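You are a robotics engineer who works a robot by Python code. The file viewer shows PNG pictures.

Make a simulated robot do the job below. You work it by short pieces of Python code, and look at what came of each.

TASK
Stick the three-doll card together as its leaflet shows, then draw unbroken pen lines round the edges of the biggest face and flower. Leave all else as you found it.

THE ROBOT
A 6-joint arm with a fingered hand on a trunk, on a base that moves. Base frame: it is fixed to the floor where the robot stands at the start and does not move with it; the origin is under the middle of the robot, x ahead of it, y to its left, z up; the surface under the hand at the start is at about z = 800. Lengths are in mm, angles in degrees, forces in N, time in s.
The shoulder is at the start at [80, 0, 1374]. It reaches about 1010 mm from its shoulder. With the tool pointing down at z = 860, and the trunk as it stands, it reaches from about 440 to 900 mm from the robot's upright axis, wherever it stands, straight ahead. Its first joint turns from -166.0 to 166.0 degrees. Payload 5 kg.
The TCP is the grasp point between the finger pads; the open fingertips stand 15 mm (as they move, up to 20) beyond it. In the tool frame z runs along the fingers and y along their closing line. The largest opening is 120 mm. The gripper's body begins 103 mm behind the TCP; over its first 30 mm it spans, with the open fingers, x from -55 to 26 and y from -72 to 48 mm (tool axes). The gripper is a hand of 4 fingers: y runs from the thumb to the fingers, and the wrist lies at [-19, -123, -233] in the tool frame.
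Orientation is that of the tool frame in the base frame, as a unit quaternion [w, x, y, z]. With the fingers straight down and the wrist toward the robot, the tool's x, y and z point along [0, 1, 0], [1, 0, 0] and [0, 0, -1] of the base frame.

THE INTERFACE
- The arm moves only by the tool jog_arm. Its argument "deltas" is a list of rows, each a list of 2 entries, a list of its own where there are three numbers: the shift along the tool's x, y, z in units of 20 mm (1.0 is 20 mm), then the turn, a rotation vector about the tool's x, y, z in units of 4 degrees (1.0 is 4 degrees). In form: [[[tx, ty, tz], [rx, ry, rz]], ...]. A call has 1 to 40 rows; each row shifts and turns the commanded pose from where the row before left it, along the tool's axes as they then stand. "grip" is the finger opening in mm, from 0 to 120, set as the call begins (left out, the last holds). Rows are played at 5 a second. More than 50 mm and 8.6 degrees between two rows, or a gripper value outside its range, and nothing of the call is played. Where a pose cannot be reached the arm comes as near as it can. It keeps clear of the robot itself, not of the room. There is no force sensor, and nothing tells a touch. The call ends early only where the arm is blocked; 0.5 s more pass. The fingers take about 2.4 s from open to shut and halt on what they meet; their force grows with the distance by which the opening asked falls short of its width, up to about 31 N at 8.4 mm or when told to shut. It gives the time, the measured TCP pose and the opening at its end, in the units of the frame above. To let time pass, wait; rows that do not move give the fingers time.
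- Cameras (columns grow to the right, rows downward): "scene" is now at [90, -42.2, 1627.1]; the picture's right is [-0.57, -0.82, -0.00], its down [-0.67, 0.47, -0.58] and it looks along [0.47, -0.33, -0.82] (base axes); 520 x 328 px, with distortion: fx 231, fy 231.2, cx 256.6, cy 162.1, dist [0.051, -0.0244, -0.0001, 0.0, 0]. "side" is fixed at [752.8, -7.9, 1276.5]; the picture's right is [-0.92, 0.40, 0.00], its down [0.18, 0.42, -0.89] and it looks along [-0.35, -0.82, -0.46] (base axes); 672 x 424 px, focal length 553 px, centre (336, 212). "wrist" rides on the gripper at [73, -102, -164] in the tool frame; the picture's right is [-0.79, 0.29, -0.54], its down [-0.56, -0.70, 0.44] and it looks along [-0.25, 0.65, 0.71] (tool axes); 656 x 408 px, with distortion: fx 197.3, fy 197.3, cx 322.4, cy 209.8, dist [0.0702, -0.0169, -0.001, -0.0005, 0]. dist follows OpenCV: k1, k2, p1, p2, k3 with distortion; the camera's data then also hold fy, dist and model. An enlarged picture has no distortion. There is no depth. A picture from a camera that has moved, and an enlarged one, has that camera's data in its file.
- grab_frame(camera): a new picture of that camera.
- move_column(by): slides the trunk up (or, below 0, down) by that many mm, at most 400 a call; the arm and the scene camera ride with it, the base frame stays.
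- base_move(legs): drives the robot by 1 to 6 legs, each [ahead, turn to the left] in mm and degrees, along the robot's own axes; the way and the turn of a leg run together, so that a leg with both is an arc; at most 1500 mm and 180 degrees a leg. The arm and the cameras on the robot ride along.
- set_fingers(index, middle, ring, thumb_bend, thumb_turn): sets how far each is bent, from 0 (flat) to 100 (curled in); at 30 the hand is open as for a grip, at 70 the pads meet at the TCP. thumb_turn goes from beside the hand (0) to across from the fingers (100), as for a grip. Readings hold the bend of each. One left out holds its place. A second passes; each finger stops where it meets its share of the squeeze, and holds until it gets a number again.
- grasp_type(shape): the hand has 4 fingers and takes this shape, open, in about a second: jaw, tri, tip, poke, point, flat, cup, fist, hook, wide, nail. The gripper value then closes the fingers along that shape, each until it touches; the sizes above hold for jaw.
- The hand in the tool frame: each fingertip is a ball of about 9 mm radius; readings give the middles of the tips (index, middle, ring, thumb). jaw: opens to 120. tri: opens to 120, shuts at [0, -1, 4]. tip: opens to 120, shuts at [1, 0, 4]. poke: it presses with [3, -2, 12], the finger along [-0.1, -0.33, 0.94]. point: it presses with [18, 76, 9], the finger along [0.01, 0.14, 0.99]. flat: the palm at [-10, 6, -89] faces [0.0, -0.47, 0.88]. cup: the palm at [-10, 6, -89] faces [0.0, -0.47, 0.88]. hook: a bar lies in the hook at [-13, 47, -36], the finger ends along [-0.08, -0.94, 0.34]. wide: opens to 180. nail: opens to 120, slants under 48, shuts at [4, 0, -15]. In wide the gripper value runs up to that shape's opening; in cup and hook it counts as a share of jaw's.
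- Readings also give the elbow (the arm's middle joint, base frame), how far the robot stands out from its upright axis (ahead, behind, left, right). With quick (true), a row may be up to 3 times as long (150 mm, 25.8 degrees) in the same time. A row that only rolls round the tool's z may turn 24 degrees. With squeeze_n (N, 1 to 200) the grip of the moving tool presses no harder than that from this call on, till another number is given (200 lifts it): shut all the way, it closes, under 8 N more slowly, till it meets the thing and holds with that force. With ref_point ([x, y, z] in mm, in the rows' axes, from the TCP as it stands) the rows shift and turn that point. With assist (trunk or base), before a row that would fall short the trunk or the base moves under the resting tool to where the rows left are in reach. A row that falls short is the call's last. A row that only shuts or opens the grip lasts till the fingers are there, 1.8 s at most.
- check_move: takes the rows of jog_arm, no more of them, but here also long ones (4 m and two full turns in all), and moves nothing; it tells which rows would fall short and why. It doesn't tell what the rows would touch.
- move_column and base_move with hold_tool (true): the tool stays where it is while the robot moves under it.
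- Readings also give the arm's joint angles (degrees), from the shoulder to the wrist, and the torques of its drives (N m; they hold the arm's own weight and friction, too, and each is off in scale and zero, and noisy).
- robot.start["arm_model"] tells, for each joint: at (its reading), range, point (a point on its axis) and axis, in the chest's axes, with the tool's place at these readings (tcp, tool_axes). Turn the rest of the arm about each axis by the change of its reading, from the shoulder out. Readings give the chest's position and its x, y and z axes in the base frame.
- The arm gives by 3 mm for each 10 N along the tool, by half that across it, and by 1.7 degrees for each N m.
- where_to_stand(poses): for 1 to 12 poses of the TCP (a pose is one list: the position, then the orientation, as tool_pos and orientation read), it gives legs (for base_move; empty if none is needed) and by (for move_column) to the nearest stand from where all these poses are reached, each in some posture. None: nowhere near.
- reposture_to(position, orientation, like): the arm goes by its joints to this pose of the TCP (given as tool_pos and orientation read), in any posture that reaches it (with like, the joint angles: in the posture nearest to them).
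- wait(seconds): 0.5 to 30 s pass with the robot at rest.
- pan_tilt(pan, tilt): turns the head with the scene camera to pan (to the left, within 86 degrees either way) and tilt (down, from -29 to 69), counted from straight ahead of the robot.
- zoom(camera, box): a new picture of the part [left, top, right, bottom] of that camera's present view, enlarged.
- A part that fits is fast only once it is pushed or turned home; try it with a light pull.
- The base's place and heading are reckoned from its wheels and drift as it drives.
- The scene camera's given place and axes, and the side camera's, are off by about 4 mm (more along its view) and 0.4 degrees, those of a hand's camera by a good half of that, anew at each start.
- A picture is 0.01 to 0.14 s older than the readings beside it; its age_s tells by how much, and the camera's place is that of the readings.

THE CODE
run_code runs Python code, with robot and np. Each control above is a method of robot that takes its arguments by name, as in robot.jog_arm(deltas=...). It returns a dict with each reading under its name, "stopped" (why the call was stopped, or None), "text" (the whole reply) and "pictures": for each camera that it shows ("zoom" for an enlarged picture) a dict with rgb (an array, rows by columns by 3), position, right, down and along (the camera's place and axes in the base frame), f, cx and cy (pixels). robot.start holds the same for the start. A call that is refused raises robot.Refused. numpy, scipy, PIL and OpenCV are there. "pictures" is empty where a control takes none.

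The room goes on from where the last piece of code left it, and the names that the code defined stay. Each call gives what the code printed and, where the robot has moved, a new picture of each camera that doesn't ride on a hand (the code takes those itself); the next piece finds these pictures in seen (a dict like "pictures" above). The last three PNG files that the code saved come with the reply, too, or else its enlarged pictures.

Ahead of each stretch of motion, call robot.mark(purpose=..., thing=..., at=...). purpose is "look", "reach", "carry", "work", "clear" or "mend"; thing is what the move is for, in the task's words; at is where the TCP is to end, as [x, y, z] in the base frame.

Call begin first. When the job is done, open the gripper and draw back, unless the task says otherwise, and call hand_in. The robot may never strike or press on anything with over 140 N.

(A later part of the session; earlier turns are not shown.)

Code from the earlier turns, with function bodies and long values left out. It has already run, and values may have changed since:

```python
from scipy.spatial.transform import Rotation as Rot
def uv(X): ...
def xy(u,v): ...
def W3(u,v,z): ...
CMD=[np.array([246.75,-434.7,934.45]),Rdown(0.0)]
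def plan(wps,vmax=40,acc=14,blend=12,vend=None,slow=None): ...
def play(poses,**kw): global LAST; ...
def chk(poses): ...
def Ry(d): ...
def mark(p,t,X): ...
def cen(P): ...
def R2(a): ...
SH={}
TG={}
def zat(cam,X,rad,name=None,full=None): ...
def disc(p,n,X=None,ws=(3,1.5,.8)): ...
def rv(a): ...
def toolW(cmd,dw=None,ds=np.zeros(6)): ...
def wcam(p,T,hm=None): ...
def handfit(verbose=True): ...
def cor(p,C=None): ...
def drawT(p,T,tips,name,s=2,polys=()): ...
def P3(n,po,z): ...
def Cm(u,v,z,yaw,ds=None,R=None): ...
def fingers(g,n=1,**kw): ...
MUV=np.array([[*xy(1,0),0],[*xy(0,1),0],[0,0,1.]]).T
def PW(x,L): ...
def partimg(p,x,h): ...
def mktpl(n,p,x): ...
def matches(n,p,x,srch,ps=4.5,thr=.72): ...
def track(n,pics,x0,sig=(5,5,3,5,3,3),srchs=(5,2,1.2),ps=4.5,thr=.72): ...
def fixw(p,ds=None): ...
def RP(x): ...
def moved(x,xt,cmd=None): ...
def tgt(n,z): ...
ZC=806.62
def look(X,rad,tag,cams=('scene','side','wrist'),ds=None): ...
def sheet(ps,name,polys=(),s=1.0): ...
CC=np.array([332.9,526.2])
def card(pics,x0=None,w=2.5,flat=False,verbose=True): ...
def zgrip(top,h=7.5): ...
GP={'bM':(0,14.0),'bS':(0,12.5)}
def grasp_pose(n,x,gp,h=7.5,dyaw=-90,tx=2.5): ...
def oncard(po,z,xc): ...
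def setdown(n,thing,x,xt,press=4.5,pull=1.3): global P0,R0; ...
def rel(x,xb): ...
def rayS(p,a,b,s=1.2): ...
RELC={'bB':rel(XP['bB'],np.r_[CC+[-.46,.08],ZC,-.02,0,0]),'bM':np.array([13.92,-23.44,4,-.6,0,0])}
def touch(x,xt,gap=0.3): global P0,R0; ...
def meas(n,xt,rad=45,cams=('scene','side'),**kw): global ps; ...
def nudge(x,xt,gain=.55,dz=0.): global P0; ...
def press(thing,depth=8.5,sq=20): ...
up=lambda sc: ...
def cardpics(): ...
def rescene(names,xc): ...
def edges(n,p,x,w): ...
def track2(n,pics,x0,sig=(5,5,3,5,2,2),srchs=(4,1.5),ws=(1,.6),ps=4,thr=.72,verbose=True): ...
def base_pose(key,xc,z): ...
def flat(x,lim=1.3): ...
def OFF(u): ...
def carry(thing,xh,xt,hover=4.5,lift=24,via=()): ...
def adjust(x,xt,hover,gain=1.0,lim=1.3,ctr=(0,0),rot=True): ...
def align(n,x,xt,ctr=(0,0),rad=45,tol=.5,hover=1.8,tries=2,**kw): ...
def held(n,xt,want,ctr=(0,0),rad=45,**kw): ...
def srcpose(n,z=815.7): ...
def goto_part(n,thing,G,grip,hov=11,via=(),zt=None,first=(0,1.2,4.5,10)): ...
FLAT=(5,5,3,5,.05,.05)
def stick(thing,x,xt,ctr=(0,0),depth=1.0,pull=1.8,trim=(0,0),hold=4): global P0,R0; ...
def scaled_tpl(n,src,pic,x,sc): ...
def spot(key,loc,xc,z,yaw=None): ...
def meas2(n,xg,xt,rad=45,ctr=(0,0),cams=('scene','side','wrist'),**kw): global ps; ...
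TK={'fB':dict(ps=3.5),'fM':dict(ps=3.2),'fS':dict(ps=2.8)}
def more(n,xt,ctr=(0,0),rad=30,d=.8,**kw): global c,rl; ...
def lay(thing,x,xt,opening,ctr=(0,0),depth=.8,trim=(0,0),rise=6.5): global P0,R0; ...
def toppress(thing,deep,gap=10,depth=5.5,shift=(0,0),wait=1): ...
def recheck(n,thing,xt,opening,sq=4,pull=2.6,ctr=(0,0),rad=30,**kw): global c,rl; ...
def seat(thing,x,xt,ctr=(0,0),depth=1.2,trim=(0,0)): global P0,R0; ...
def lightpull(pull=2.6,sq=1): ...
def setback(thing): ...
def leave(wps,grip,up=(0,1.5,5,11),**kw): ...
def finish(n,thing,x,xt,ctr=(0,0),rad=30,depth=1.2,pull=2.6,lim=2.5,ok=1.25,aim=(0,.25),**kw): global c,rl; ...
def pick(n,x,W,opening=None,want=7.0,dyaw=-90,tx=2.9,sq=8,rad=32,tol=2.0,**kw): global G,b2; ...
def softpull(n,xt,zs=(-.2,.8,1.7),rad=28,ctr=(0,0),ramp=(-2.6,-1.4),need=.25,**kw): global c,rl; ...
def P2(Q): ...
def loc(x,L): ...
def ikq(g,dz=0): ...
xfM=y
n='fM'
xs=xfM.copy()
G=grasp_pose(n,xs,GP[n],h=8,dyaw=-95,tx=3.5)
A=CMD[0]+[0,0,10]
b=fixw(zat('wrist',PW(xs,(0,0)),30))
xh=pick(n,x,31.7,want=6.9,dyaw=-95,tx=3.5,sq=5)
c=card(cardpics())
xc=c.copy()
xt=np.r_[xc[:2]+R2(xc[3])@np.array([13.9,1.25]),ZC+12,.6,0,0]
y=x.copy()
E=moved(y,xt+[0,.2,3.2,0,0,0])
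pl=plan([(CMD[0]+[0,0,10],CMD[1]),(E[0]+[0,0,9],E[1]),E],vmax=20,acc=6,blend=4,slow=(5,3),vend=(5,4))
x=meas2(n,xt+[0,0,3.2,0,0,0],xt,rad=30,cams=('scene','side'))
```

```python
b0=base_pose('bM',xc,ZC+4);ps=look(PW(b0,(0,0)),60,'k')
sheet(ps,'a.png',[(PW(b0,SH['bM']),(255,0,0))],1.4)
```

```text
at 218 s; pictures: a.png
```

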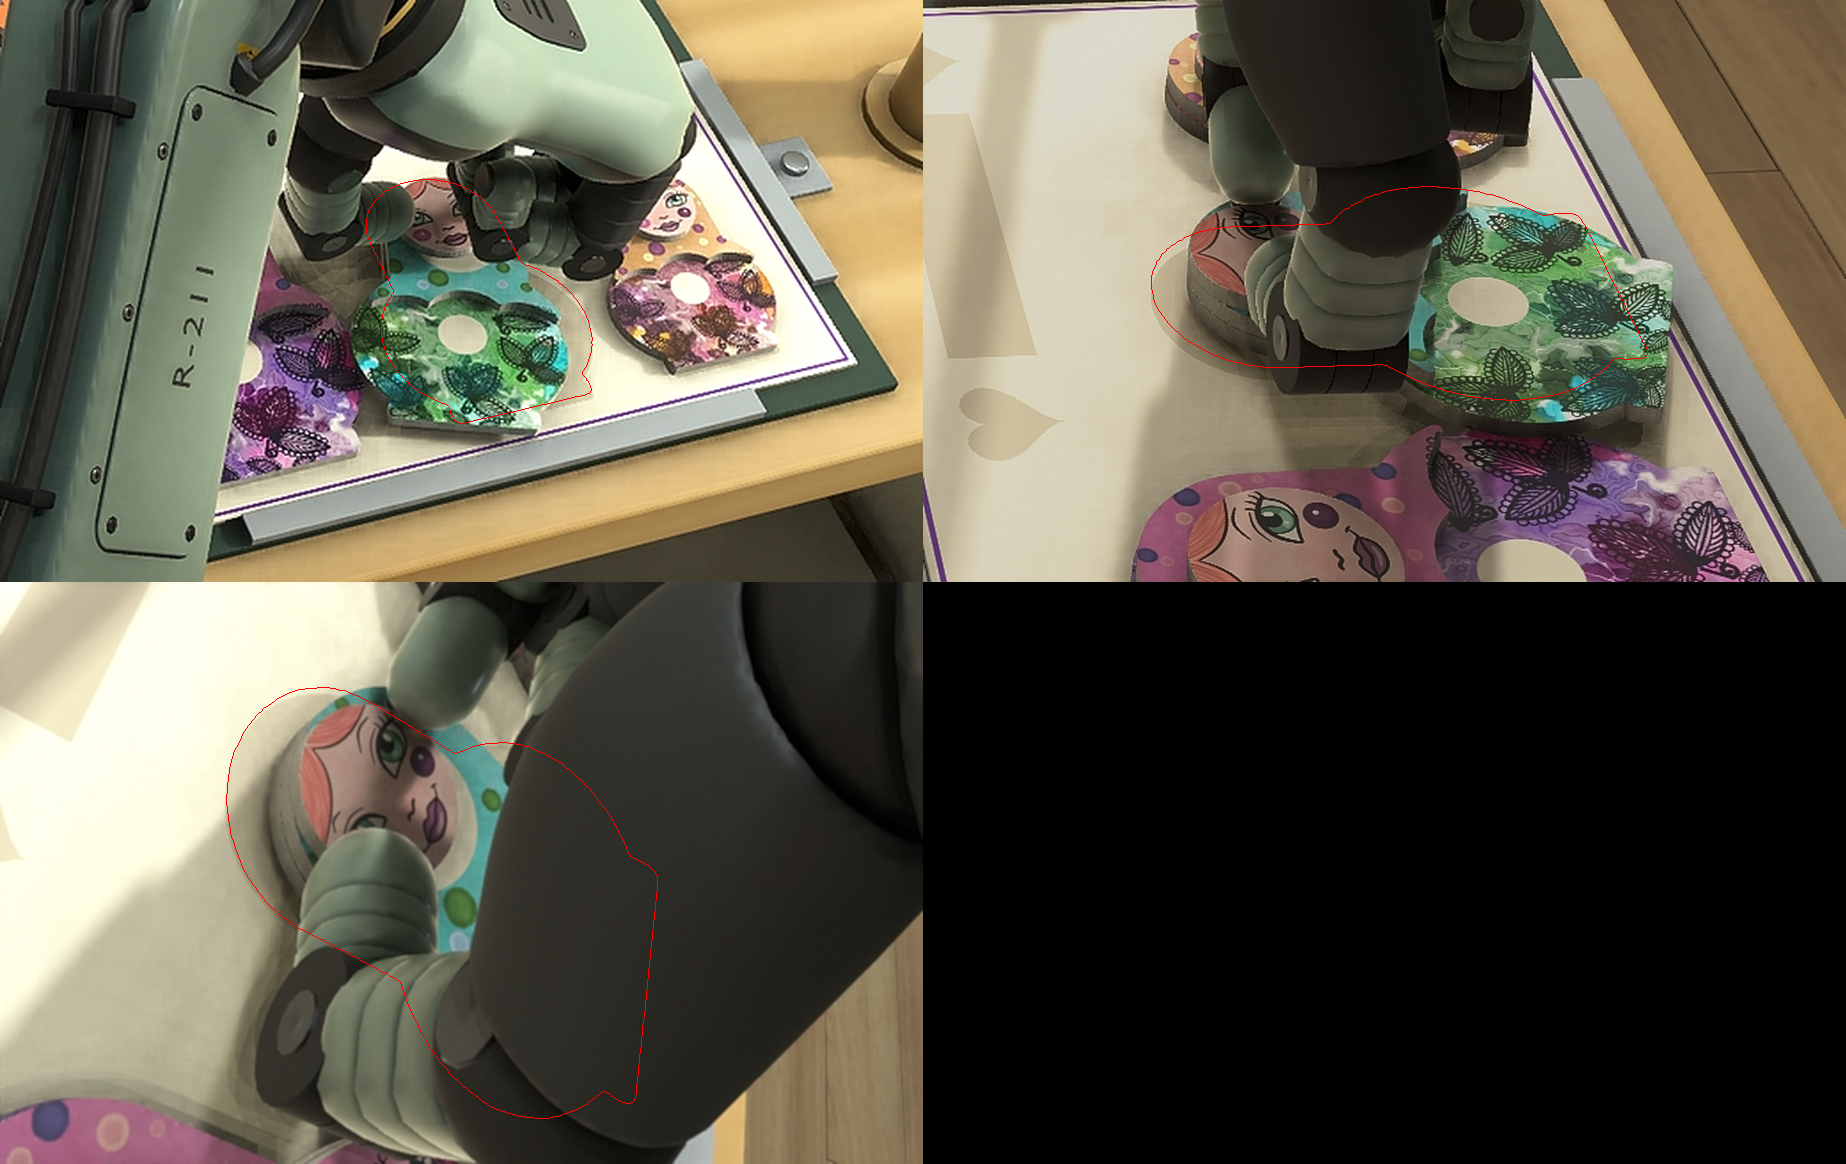

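```python
xf=x.copy()
# doll pose guessed from the face
fb=np.array([342.57,534.3,818.62,20.]);b00=np.r_[np.array([332.16-.43,526.26-.11])*0+CC+[-.35,-.1]+RELC['bM'][:2],ZC+4,-.6,0,0]
dl=R2(-20)@(b00[:2]-fb[:2]);g=np.r_[xf[:2]+R2(xf[3])@dl,xf[2]-8,xf[3]-20.6,xf[4],xf[5]];print(g)
xd=track2('bM',ps[:2],g);xsc=track2('scM',ps[:2],g+[.8,0,4,1.7,0,0])
print('face on scarf',R2(-xsc[3])@(xf[:2]-xsc[:2]),xf[3]-xsc[3],'scarf on body',R2(-xd[3])@(xsc[:2]-xd[:2]),xsc[3]-xd[3])
print(PW(xd,[(0,48),(0,-48),(-35,-15),(35,-15)])[:,2]-ZC-4)
print({k:v for k,v in TG.items()})
sheet(ps,'a.png',[(PW(xd,SH['bM']),(255,0,0)),(PW(xsc,SH['scM']),(0,0,255))],1.4)
```

```text
[339.3  496.58 813.33 -21.21  -1.07  -0.96]
bM pose [339.36 496.48 814.53 -20.96  -1.57   0.27] n [218, 207] [154, 166] med res 0.04
scM pose [340.27 496.28 818.31 -19.01  -1.67   0.12] n [20, 0] [47, 53] med res 0.07
face on scarf [-4.04 31.7 ] 18.398095558825837 scarf on body [0.93 0.14] 1.948939394710468
[2.59 5.22 4.13 4.5 ]
{'bB': array([259.99, 513.51,  -0.01]), 'bM': array([347.87, 502.35,  -0.06]), 'bS': array([420.76, 492.63,  -0.04]), 'h1': array([314.93, 586.01,   0.09]), 'h2': array([440.73, 585.83,  -0.  ]), 'ban': array([377.92, 586.02,  -0.09])}
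at 218 s; pictures: a.png
```

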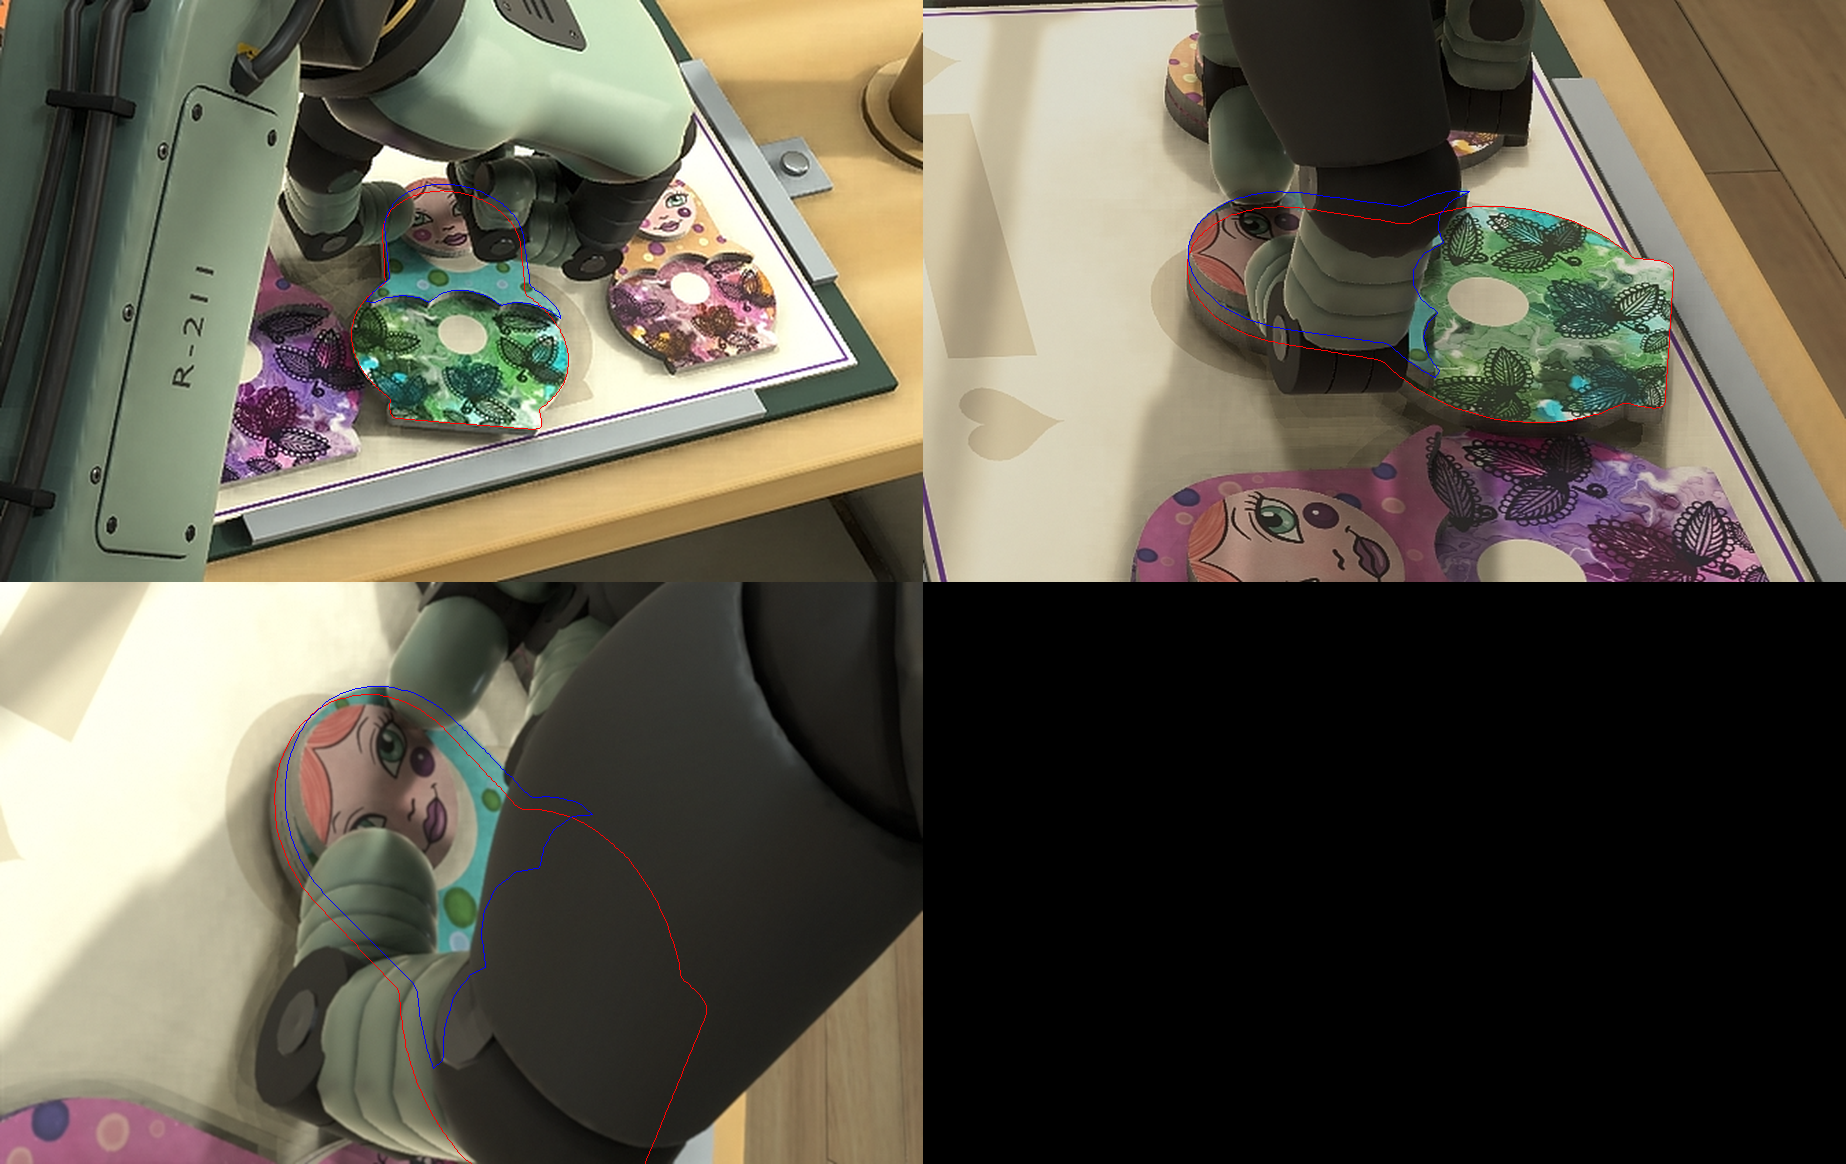

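```python
mark('mend','middle doll',CMD[0]+[0,0,3])
play([(CMD[0]+[0,0,d],CMD[1]) for d in(1,2.2,3.2,3.2)])
c=card(cardpics());xt=oncard(TG['bM'],ZC+4,xc);xt[3]=-.3;print(xt)
xd=meas2('bM',xd+[0,0,3,0,0,0],xt,rad=60,cams=('scene','side'));print(PW(xd,[(0,48),(0,-48),(-35,-15),(35,-15)])[:,2]-ZC-4)
for k,z in(('bB',4),('bS',4)):
    b1=base_pose(k,c,ZC+z);pp=look(PW(b1,(0,0)),65,'k',('scene','side'));print(rel(track2(k,pp,b1),c),RELC[k])
```

```text
t 218.7 stop None uvz [348.63 524.82] 816.6 yaw -93.66 err uvz [-0.58  2.56] -2.64 rot [0.13 0.15 0.18] gap 23.5 tips [3.7, 20.9, -13.5] [3.4, -22.5, -15.7] chest 1240.8 j6 -104.1
card d [-0.68 -0.31  0.14  0.01  0.05  0.03] n [324, 169] res 0.04
[347.21 502.06 810.62  -0.3    0.     0.  ]
bM pose [339.51 497.08 815.65 -21.21   1.97  -0.32] n [221, 208] [153, 182] med res 0.04
   off [ -7.7   -4.98   5.03 -20.91   1.97  -0.32] at grip/ctr [-7.7  -4.98] 5.03
[6.66 3.39 4.77 4.26]
bB pose [259.12 513.09 810.67  -0.09   0.04   0.23] n [174, 323] [90, 166] med res 0.04
[-73.1  -12.78   3.88  -0.1   -0.01   0.2 ] [-73.1  -12.82   4.    -0.02   0.     0.  ]
bS pose [420.17 494.33 808.54  -0.3   -0.55   0.05] n [133, 0] [191, 47] med res 0.06
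[ 87.94 -31.57   1.87  -0.31  -0.6    0.02] [ 87.04 -32.5    4.    -0.18   0.     0.  ]
at 219 s; pictures: scene, side, 901_zoom.png, 903_zoom.png, 905_zoom.png
```

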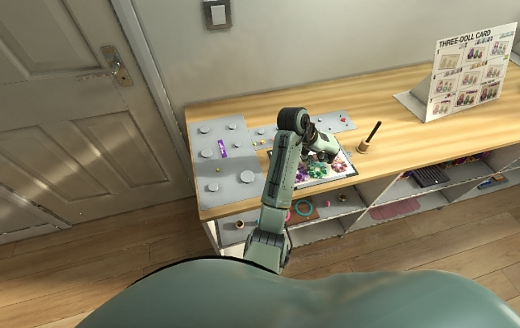

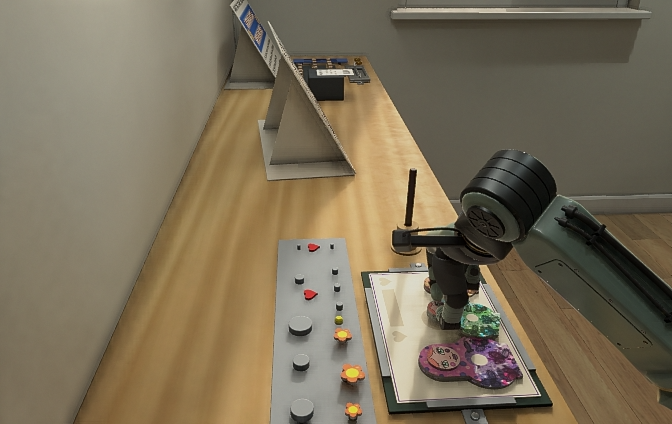

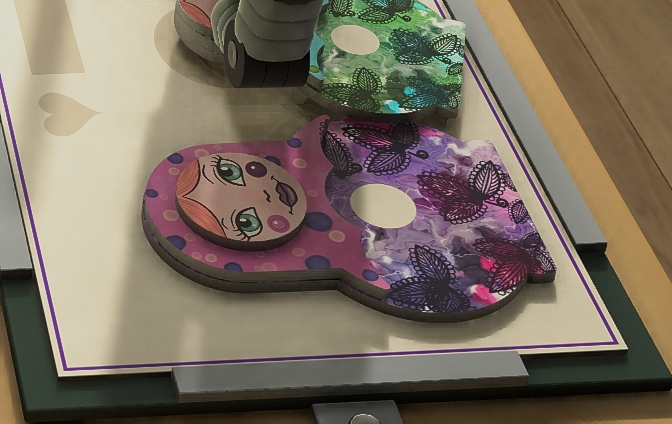

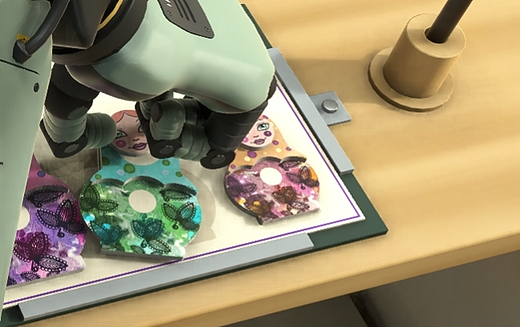

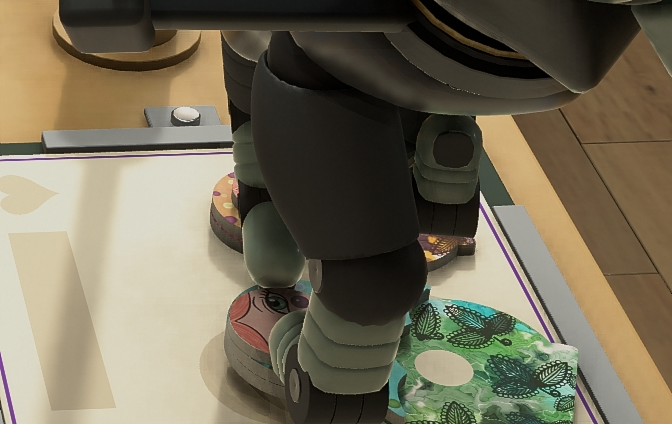

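```python
xc=c.copy();xc[2]=ZC;xc[4:]=0
y=xd.copy();y[5]=0;E=moved(y,xt+[0,0,5.5,0,0,0]);mark('mend','middle doll',E[0]-[0,0,5.5])
pl=plan([(CMD[0]+[0,0,1],CMD[1]),E],vmax=10,acc=4,blend=1);pl=[tuple(CMD)]+pl+[pl[-1]];chk(pl);play(pl,grip=0,squeeze_n=10)
xd=meas2('bM',xt+[0,0,5,0,0,0],xt,rad=60,cams=('scene','side'));print(PW(xd,[(0,48),(0,-48),(-35,-15),(35,-15)])[:,2]-ZC-4)
sheet(ps,'a.png',[(PW(xd,SH['bM']),(255,0,0))],1.4)
```

```text
8 rows: every row is in reach
fingertips at the last pose, as now bent (base frame): [[390.0, -523.0, 831.0], [378.0, -497.0, 881.0], [356.0, -493.0, 891.0], [391.0, -479.0, 833.0]]
t 220.5 stop None uvz [346.25 529.81] 817.5 yaw -72.98 err uvz [-0.75  1.21] -1.31 rot [-0.02  0.11 -0.06] gap 22.6 tips [3.7, 20.9, -13.5] [3.4, -22.5, -15.7] chest 1240.8 j6 -97.2
bM pose [347.15 502.22 816.28  -0.46   0.41   1.08] n [227, 95] [181, 140] med res 0.04
   off [-0.06  0.17  5.66 -0.16  0.41  1.08] at grip/ctr [-0.06  0.17] 5.66
[5.99 5.32 6.21 4.89]
at 221 s; pictures: scene, side, a.png
```

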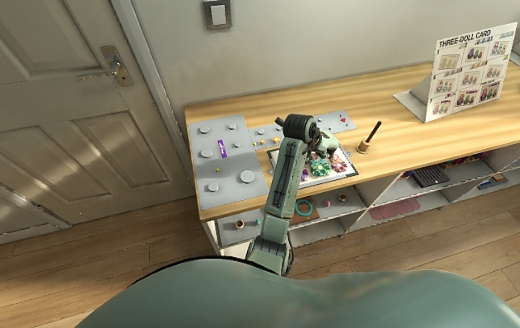

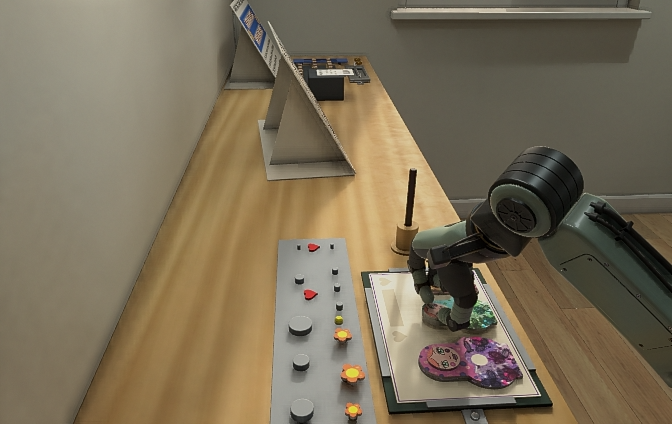

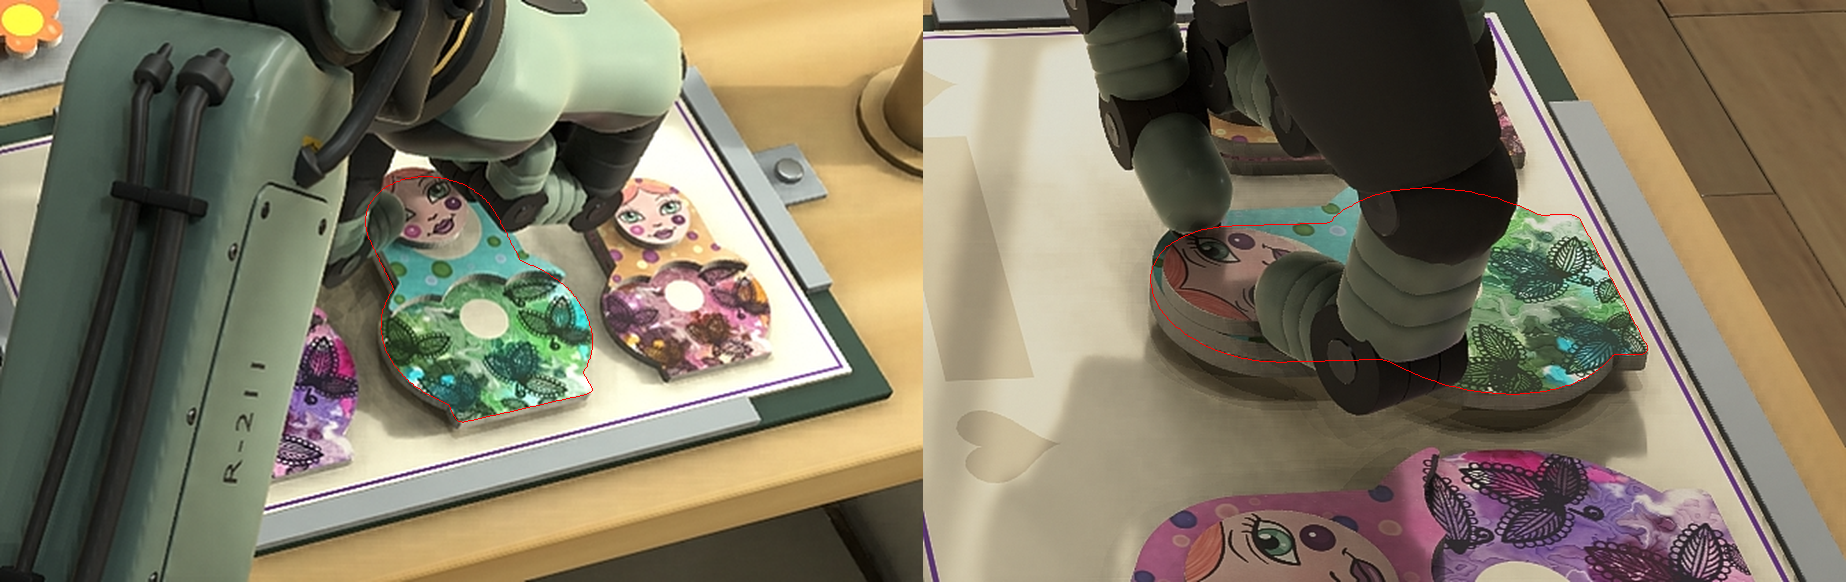

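```python
y=xd.copy();y[4]=0;y[5]*=.7;E=moved(y,xt+[0,.1,0,0,0,0]);P0=E[0].copy();R0=E[1];mark('mend','middle doll',P0)
r=play([(P0+[0,0,d],R0) for d in(4.3,2.6,1.2,.2,-1,-2.2,-3.2,-3.4,-3.4,-3.4)]);print(r['joint torques'])
xd=meas2('bM',xt,xt,rad=60,cams=('scene','side'));c=card(cardpics());print(rel(xd,c))
```

```text
t 222.7 stop None uvz [346.21 530.23] 809.8 yaw -72.4 err uvz [-0.77  1.68] 0.06 rot [ 0.13 -0.01  0.37] gap 23.4 tips [3.7, 20.9, -13.5] [3.1, -22.8, -17.6] chest 1240.8 j6 -95.8
[0.95, 22.51, 0.63, 8.52, -0.67, 0.39, -0.06]
bM pose [347.56 502.54 810.65   0.17  -0.2    0.12] n [227, 88] [172, 152] med res 0.05
   off [ 0.35  0.49  0.03  0.47 -0.2   0.12] at grip/ctr [0.35 0.49] 0.03
card d [-0.71 -0.4   0.1   0.01  0.01  0.03] n [340, 205] res 0.06
[ 15.36 -23.25   3.94   0.17  -0.21   0.09]
at 223 s; pictures: scene, side, 918_zoom.png, 919_zoom.png, 921_zoom.png
```

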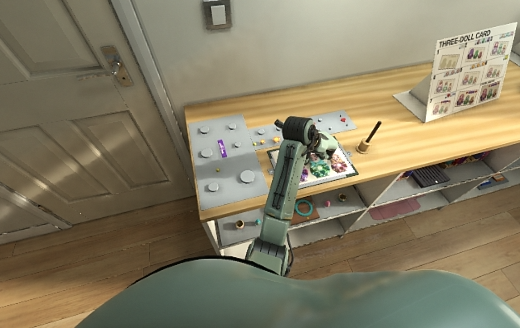

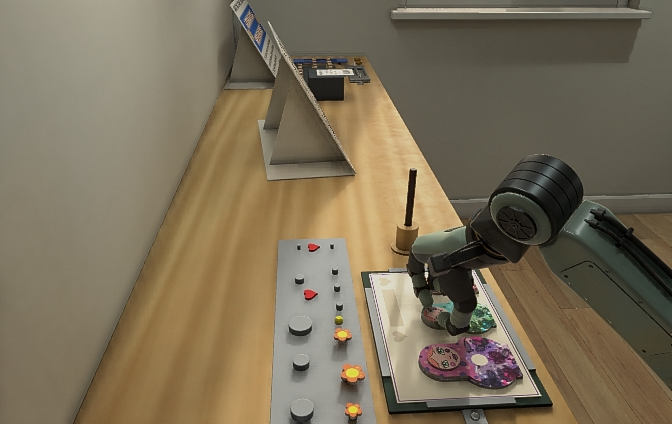

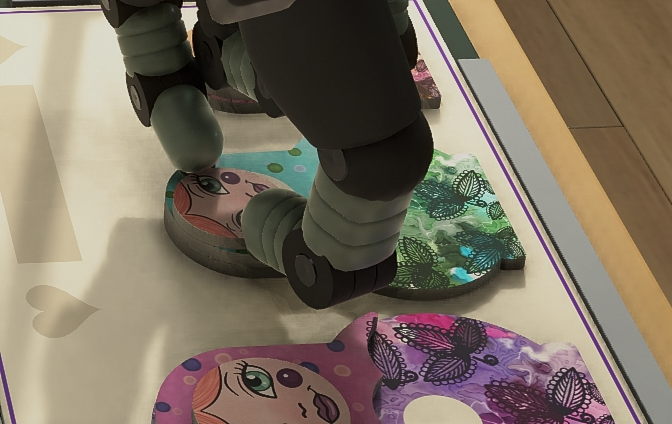

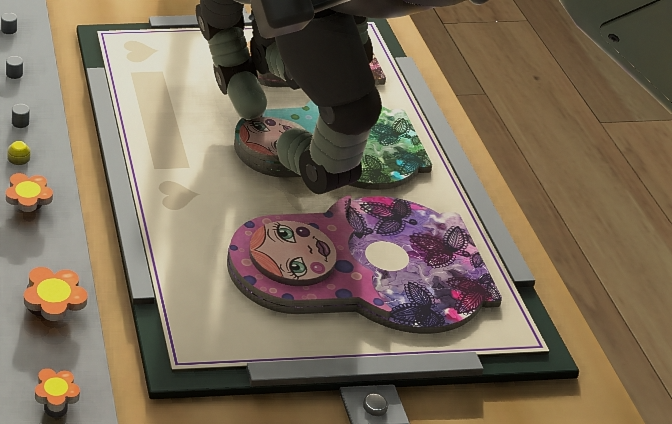

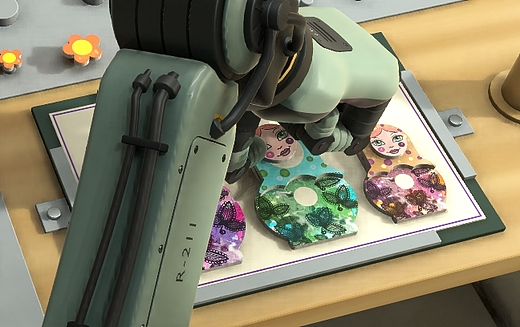

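```python
xc=c.copy();xc[2]=ZC;xc[4:]=0
RELC['bM']=np.r_[rel(xd,c)[:2],4,rel(xd,c)[3],0,0]
o=RELC['bM'][:2]+R2(RELC['bM'][3])@np.array([.88,.03]);RELC['scM']=np.r_[o,8,RELC['bM'][3]+1.8,0,0];print(RELC['bM'],RELC['scM'])
xsc=base_pose('scM',xc,ZC+8);xf=np.r_[xsc[:2]+R2(xsc[3])@np.array([-4.04,31.7]),ZC+12,xsc[3]+18.4,0,0]
xf=track2('fM',look(PW(xf,(0,0)),30,'k',('scene','side')),xf,**TK['fM']);xf[4:]=0
Fo=loc(xf,SH['fM']);So=loc(xsc,SH['scM'])
for ang in(0,-5,-10):
    a=np.radians(ang);e=np.array([np.cos(a),np.sin(a)]);l=np.array([-e[1],e[0]])
    for dt in(0,-1.5,-3):
        t0=xf[:2]@l+dt;m1=np.abs(Fo@l-t0)<4.7;m2=np.abs(So@l-t0)<4.7
        A=Fo[m1][np.argmin(Fo[m1]@e)];B=So[m2][np.argmax(So[m2]@e)];Bl=So[m2][np.argmin(So[m2]@e)];print(ang,dt,'W',((B-A)@e).round(1),'lat',(A@l-t0).round(1),(B@l-t0).round(1),'scarf rim left of face by',((A-Bl)@e).round(1))
```

```text
[ 15.36 -23.25   4.     0.17   0.     0.  ] [ 16.24 -23.22   8.     1.97   0.     0.  ]
fM pose [343.22 533.95 818.61  20.65   0.14  -0.3 ] n [62, 43] [59, 65] med res 0.04
0 0 W 43.5 lat 0.1 -4.1 scarf rim left of face by 3.0
0 -1.5 W 43.7 lat 1.6 -4.7 scarf rim left of face by 3.0
0 -3 W 43.7 lat 3.1 -3.2 scarf rim left of face by 3.0
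-5 0 W 44.1 lat 0.4 -4.4 scarf rim left of face by 2.5
-5 -1.5 W 44.2 lat 1.9 -4.3 scarf rim left of face by 2.5
-5 -3 W 44.4 lat 3.4 -4.2 scarf rim left of face by 2.5
-10 0 W 44.9 lat -0.2 -4.7 scarf rim left of face by 2.1
-10 -1.5 W 45.3 lat 1.3 -4.5 scarf rim left of face by 2.2
-10 -3 W 45.6 lat 2.8 -4.4 scarf rim left of face by 2.2
at 223 s; pictures: 924_zoom.png, 926_zoom.png
```

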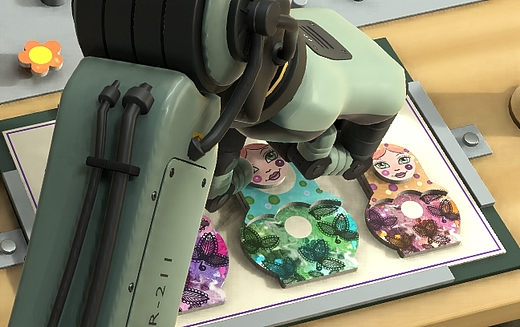

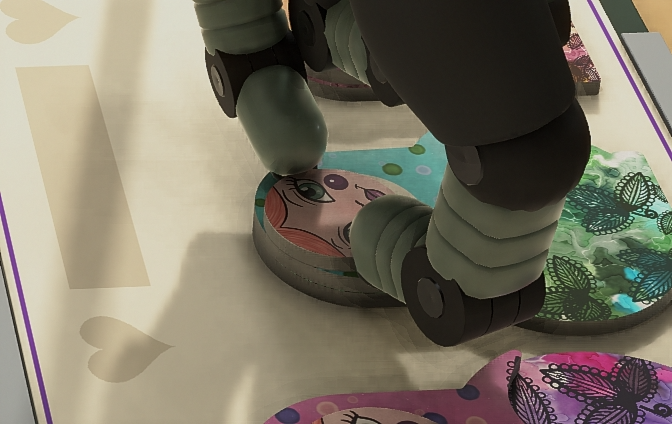

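```python
a=np.radians(-5);e=np.array([np.cos(a),np.sin(a)]);l=np.array([-e[1],e[0]]);t0=xf[:2]@l+2.3
m1=np.abs(Fo@l-t0)<4.7;m2=np.abs(So@l-t0)<4.7;A=Fo[m1][np.argmin(Fo[m1]@e)];B=So[m2][np.argmax(So[m2]@e)];print((B-A)@e,A@l-t0,B@l-t0)
mid=((A+B)@e/2)*e+t0*l
RB=Ry(-95)@Rot.from_rotvec([np.radians(4.7),0,0]).as_matrix()
XB=W3(*mid,ZC+10)-RB@np.array([3.2,-.75,-7.2]);GB=Cm(*uv(XB),XB[2],0,R=RB)
mark('mend','middle face',GB[0])
pl=[(P0+[0,0,d],R0) for d in(-1.6,-.6,-.6,-.6,2,6)];sv=list(CMD);CMD[:]=pl[-1];pl2=plan([(GB[0]+[0,0,11],GB[1]),(GB[0]+[0,0,.3],GB[1])],vmax=14,acc=5,blend=2,slow=(4,3));CMD[:]=sv
pl+=pl2+[pl2[-1]];chk(pl);play(pl,grip=42,squeeze_n=8)
b=fixw(zat('wrist',W3(*mid,ZC+10),30));y=track2('fM',[b],xf,sig=FLAT,**TK['fM']);T=toolW(CMD);dd=MUV@(y[:3]-xf[:3])
print('face rim',T[1].T@(W3(*A,ZC+12)+dd-T[0]),'scarf rim',T[1].T@(W3(*B,ZC+8)+dd-T[0]))
ps=look(W3(*mid,ZC+10),30,'k',('scene','side'));sheet([b]+ps,'a.png',[(PW(y,SH['fM']),(0,255,255))],1.4)
```

```text
43.8457657000006 -1.925265780363702 -4.64070492097369
15 rows: every row is in reach
fingertips at the last pose, as now bent (base frame): [[383.0, -528.0, 822.0], [377.0, -504.0, 879.0], [357.0, -494.0, 887.0], [399.0, -488.0, 828.0]]
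t 225.8 stop None uvz [349.25 533.94] 809.6 yaw -94.86 err uvz [-1.29  2.33] -1.35 rot [0.14 0.22 0.03] gap 41.6 tips [3.3, 30.7, -14.1] [2.9, -30.6, -17.3] chest 1240.8 j6 -105.8
fM pose [343.65 532.85 818.4   20.67   0.     0.  ] n [66] [82] med res 0.03
face rim [  0.22 -22.2   -6.93] scarf rim [-2.5  21.83 -6.54]
at 226 s; pictures: scene, side, a.png
```

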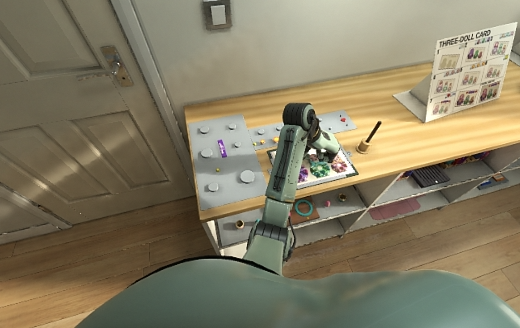

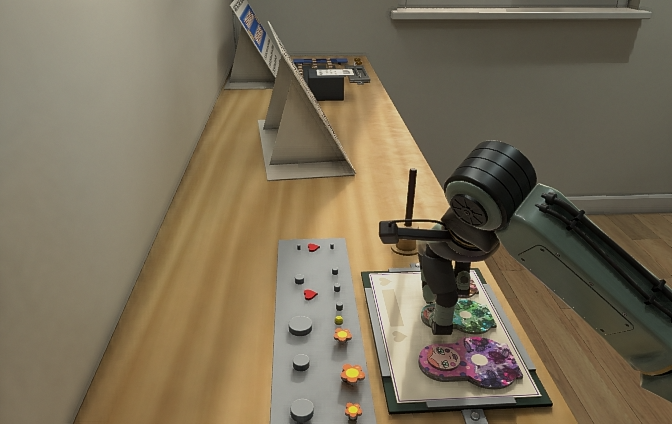

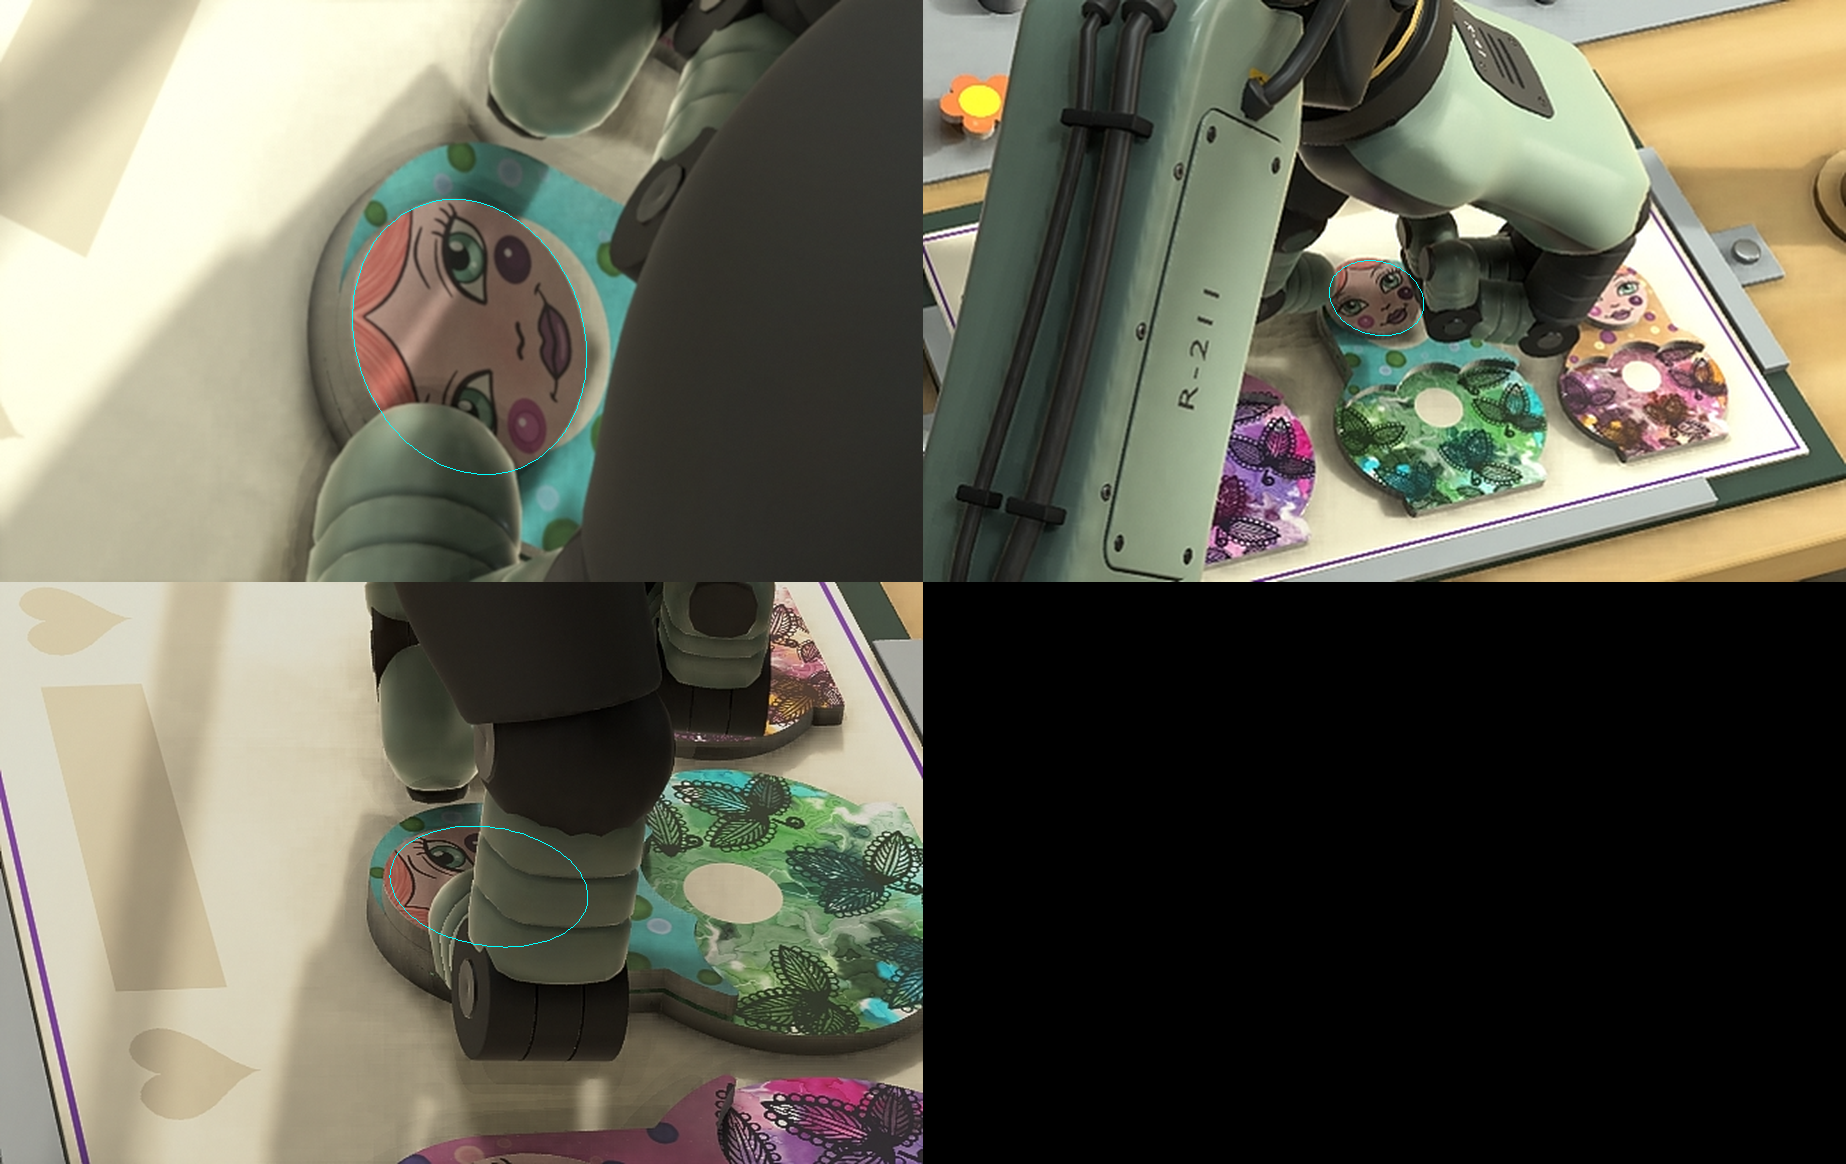

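```python
G2=(CMD[0]+[0,0,-.9]+np.r_[xy(0,-.4),0],CMD[1]);play([G2,G2])
r=fingers(27,n=4,squeeze_n=4);print(r['joint torques'])
def stat():
    global ps,y,yd,c
    ps=look(W3(*mid,ZC+10),30,'k');y=track2('fM',ps[:2],xf,**TK['fM']);pp=look(PW(xd,(0,0)),60,'k',('scene','side'));yd=track2('bM',pp,xd);c=card(cardpics())
    print('face on body',R2(-yd[3])@(y[:2]-yd[:2]),y[3]-yd[3],'body on card',rel(yd,c))
    sheet(ps,'a.png',[(PW(y,SH['fM']),(0,255,255))],1.4)
stat()
```

```text
t 226.3 stop None uvz [351.24 531.88] 807.5 yaw -94.86 err uvz [0.7  0.67] -2.55 rot [0.14 0.22 0.03] gap 41.6 tips [3.3, 30.7, -14.1] [2.9, -30.6, -17.3] chest 1240.8 j6 -105.6
t 232.1 stop None uvz [351.12 531.94] 808.0 yaw -94.86 err uvz [0.57 0.73] -2.05 rot [0.14 0.22 0.03] gap 36.1 tips [2.6, 26.7, -13.6] [2.6, -28.6, -15.3] chest 1240.8 j6 -105.7
[0.85, 26.99, 0.45, 9.43, -1.02, 0.48, 0.0]
fM pose [343.36 533.96 818.6   20.59   0.01  -0.4 ] n [72, 18] [54, 39] med res 0.05
bM pose [347.58 502.45 810.59   0.19  -0.14   0.14] n [226, 209] [169, 163] med res 0.05
card d [-0.63 -0.37  0.13 -0.02  0.03  0.03] n [342, 184] res 0.05
face on body [-4.12 31.53] 20.398553712442745 body on card [ 15.32 -23.37   3.86   0.21  -0.17   0.11]
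at 237 s; pictures: scene, side, a.png
```

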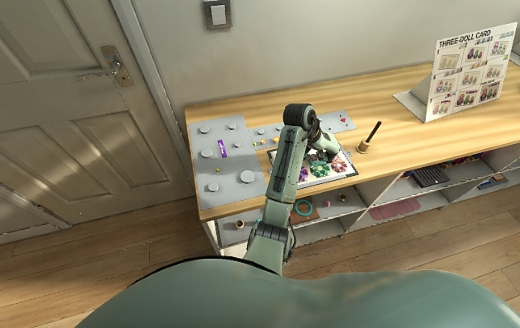

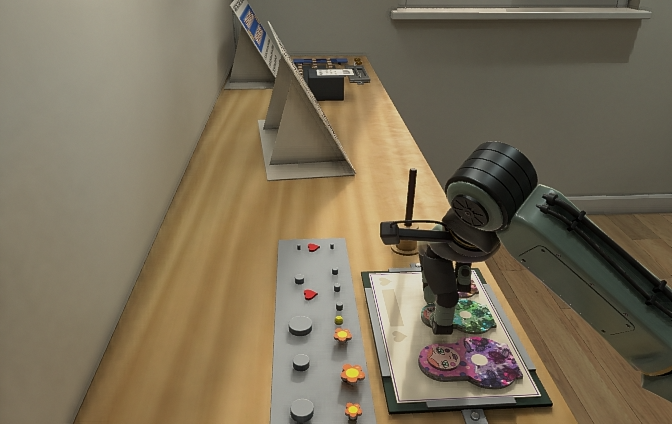

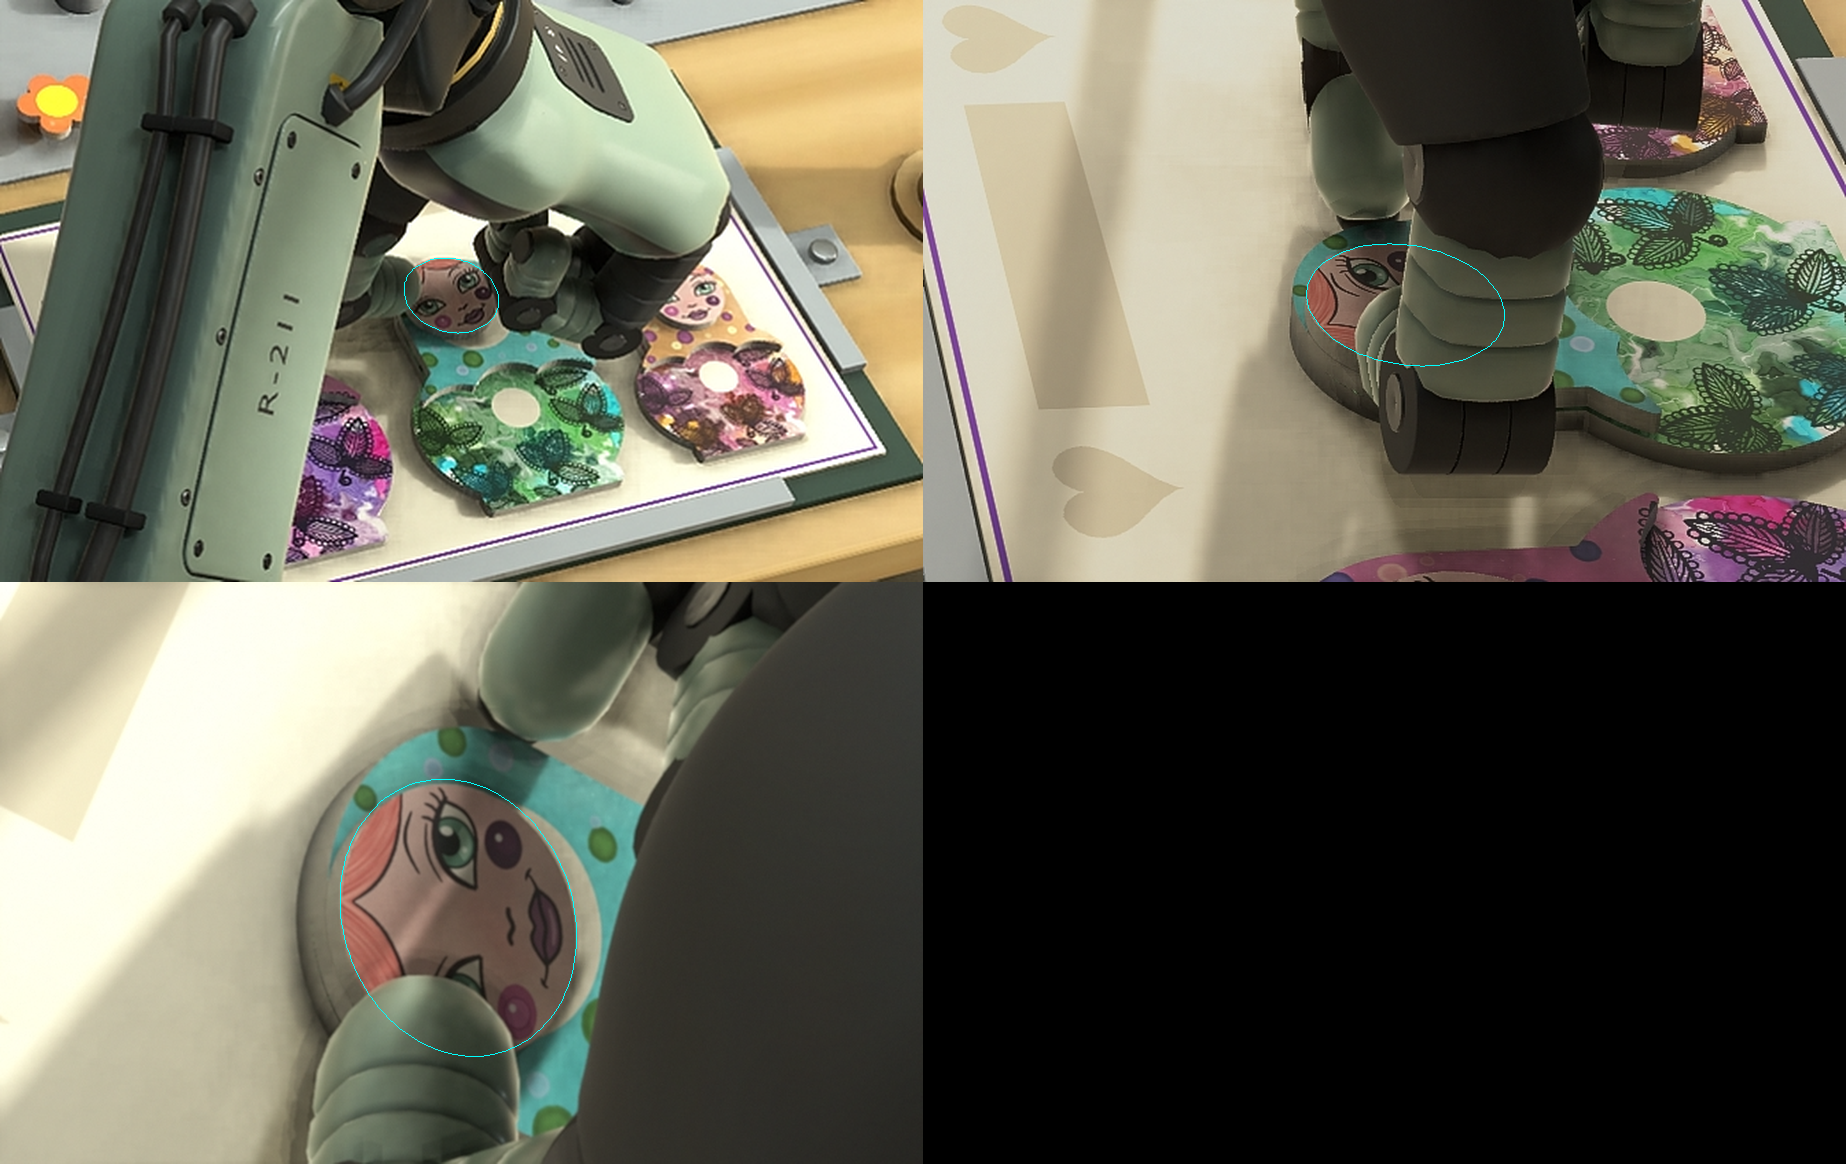

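```python
r=fingers(29,n=1,squeeze_n=16);print(r['joint torques']);stat()
```

```text
t 244.3 stop None uvz [351.21 531.98] 807.9 yaw -94.74 err uvz [0.67 0.76] -2.15 rot [0.25 0.19 0.14] gap 36.6 tips [3.1, 26.5, -15.0] [2.6, -28.6, -15.3] chest 1240.8 j6 -105.7
[0.62, 27.17, -0.1, 9.34, -0.99, 0.35, 0.06]
fM pose [343.31 534.09 818.64  20.46  -0.07  -0.52] n [73, 20] [69, 43] med res 0.05
bM pose [347.61 502.52 810.56   0.09  -0.17   0.13] n [226, 210] [169, 169] med res 0.04
card d [-0.6  -0.3   0.11 -0.06  0.02  0.02] n [341, 184] res 0.05
face on body [-4.24 31.58] 20.374189365198838 body on card [ 15.33 -23.37   3.84   0.15  -0.19   0.12]
at 249 s; pictures: scene, side, a.png
```

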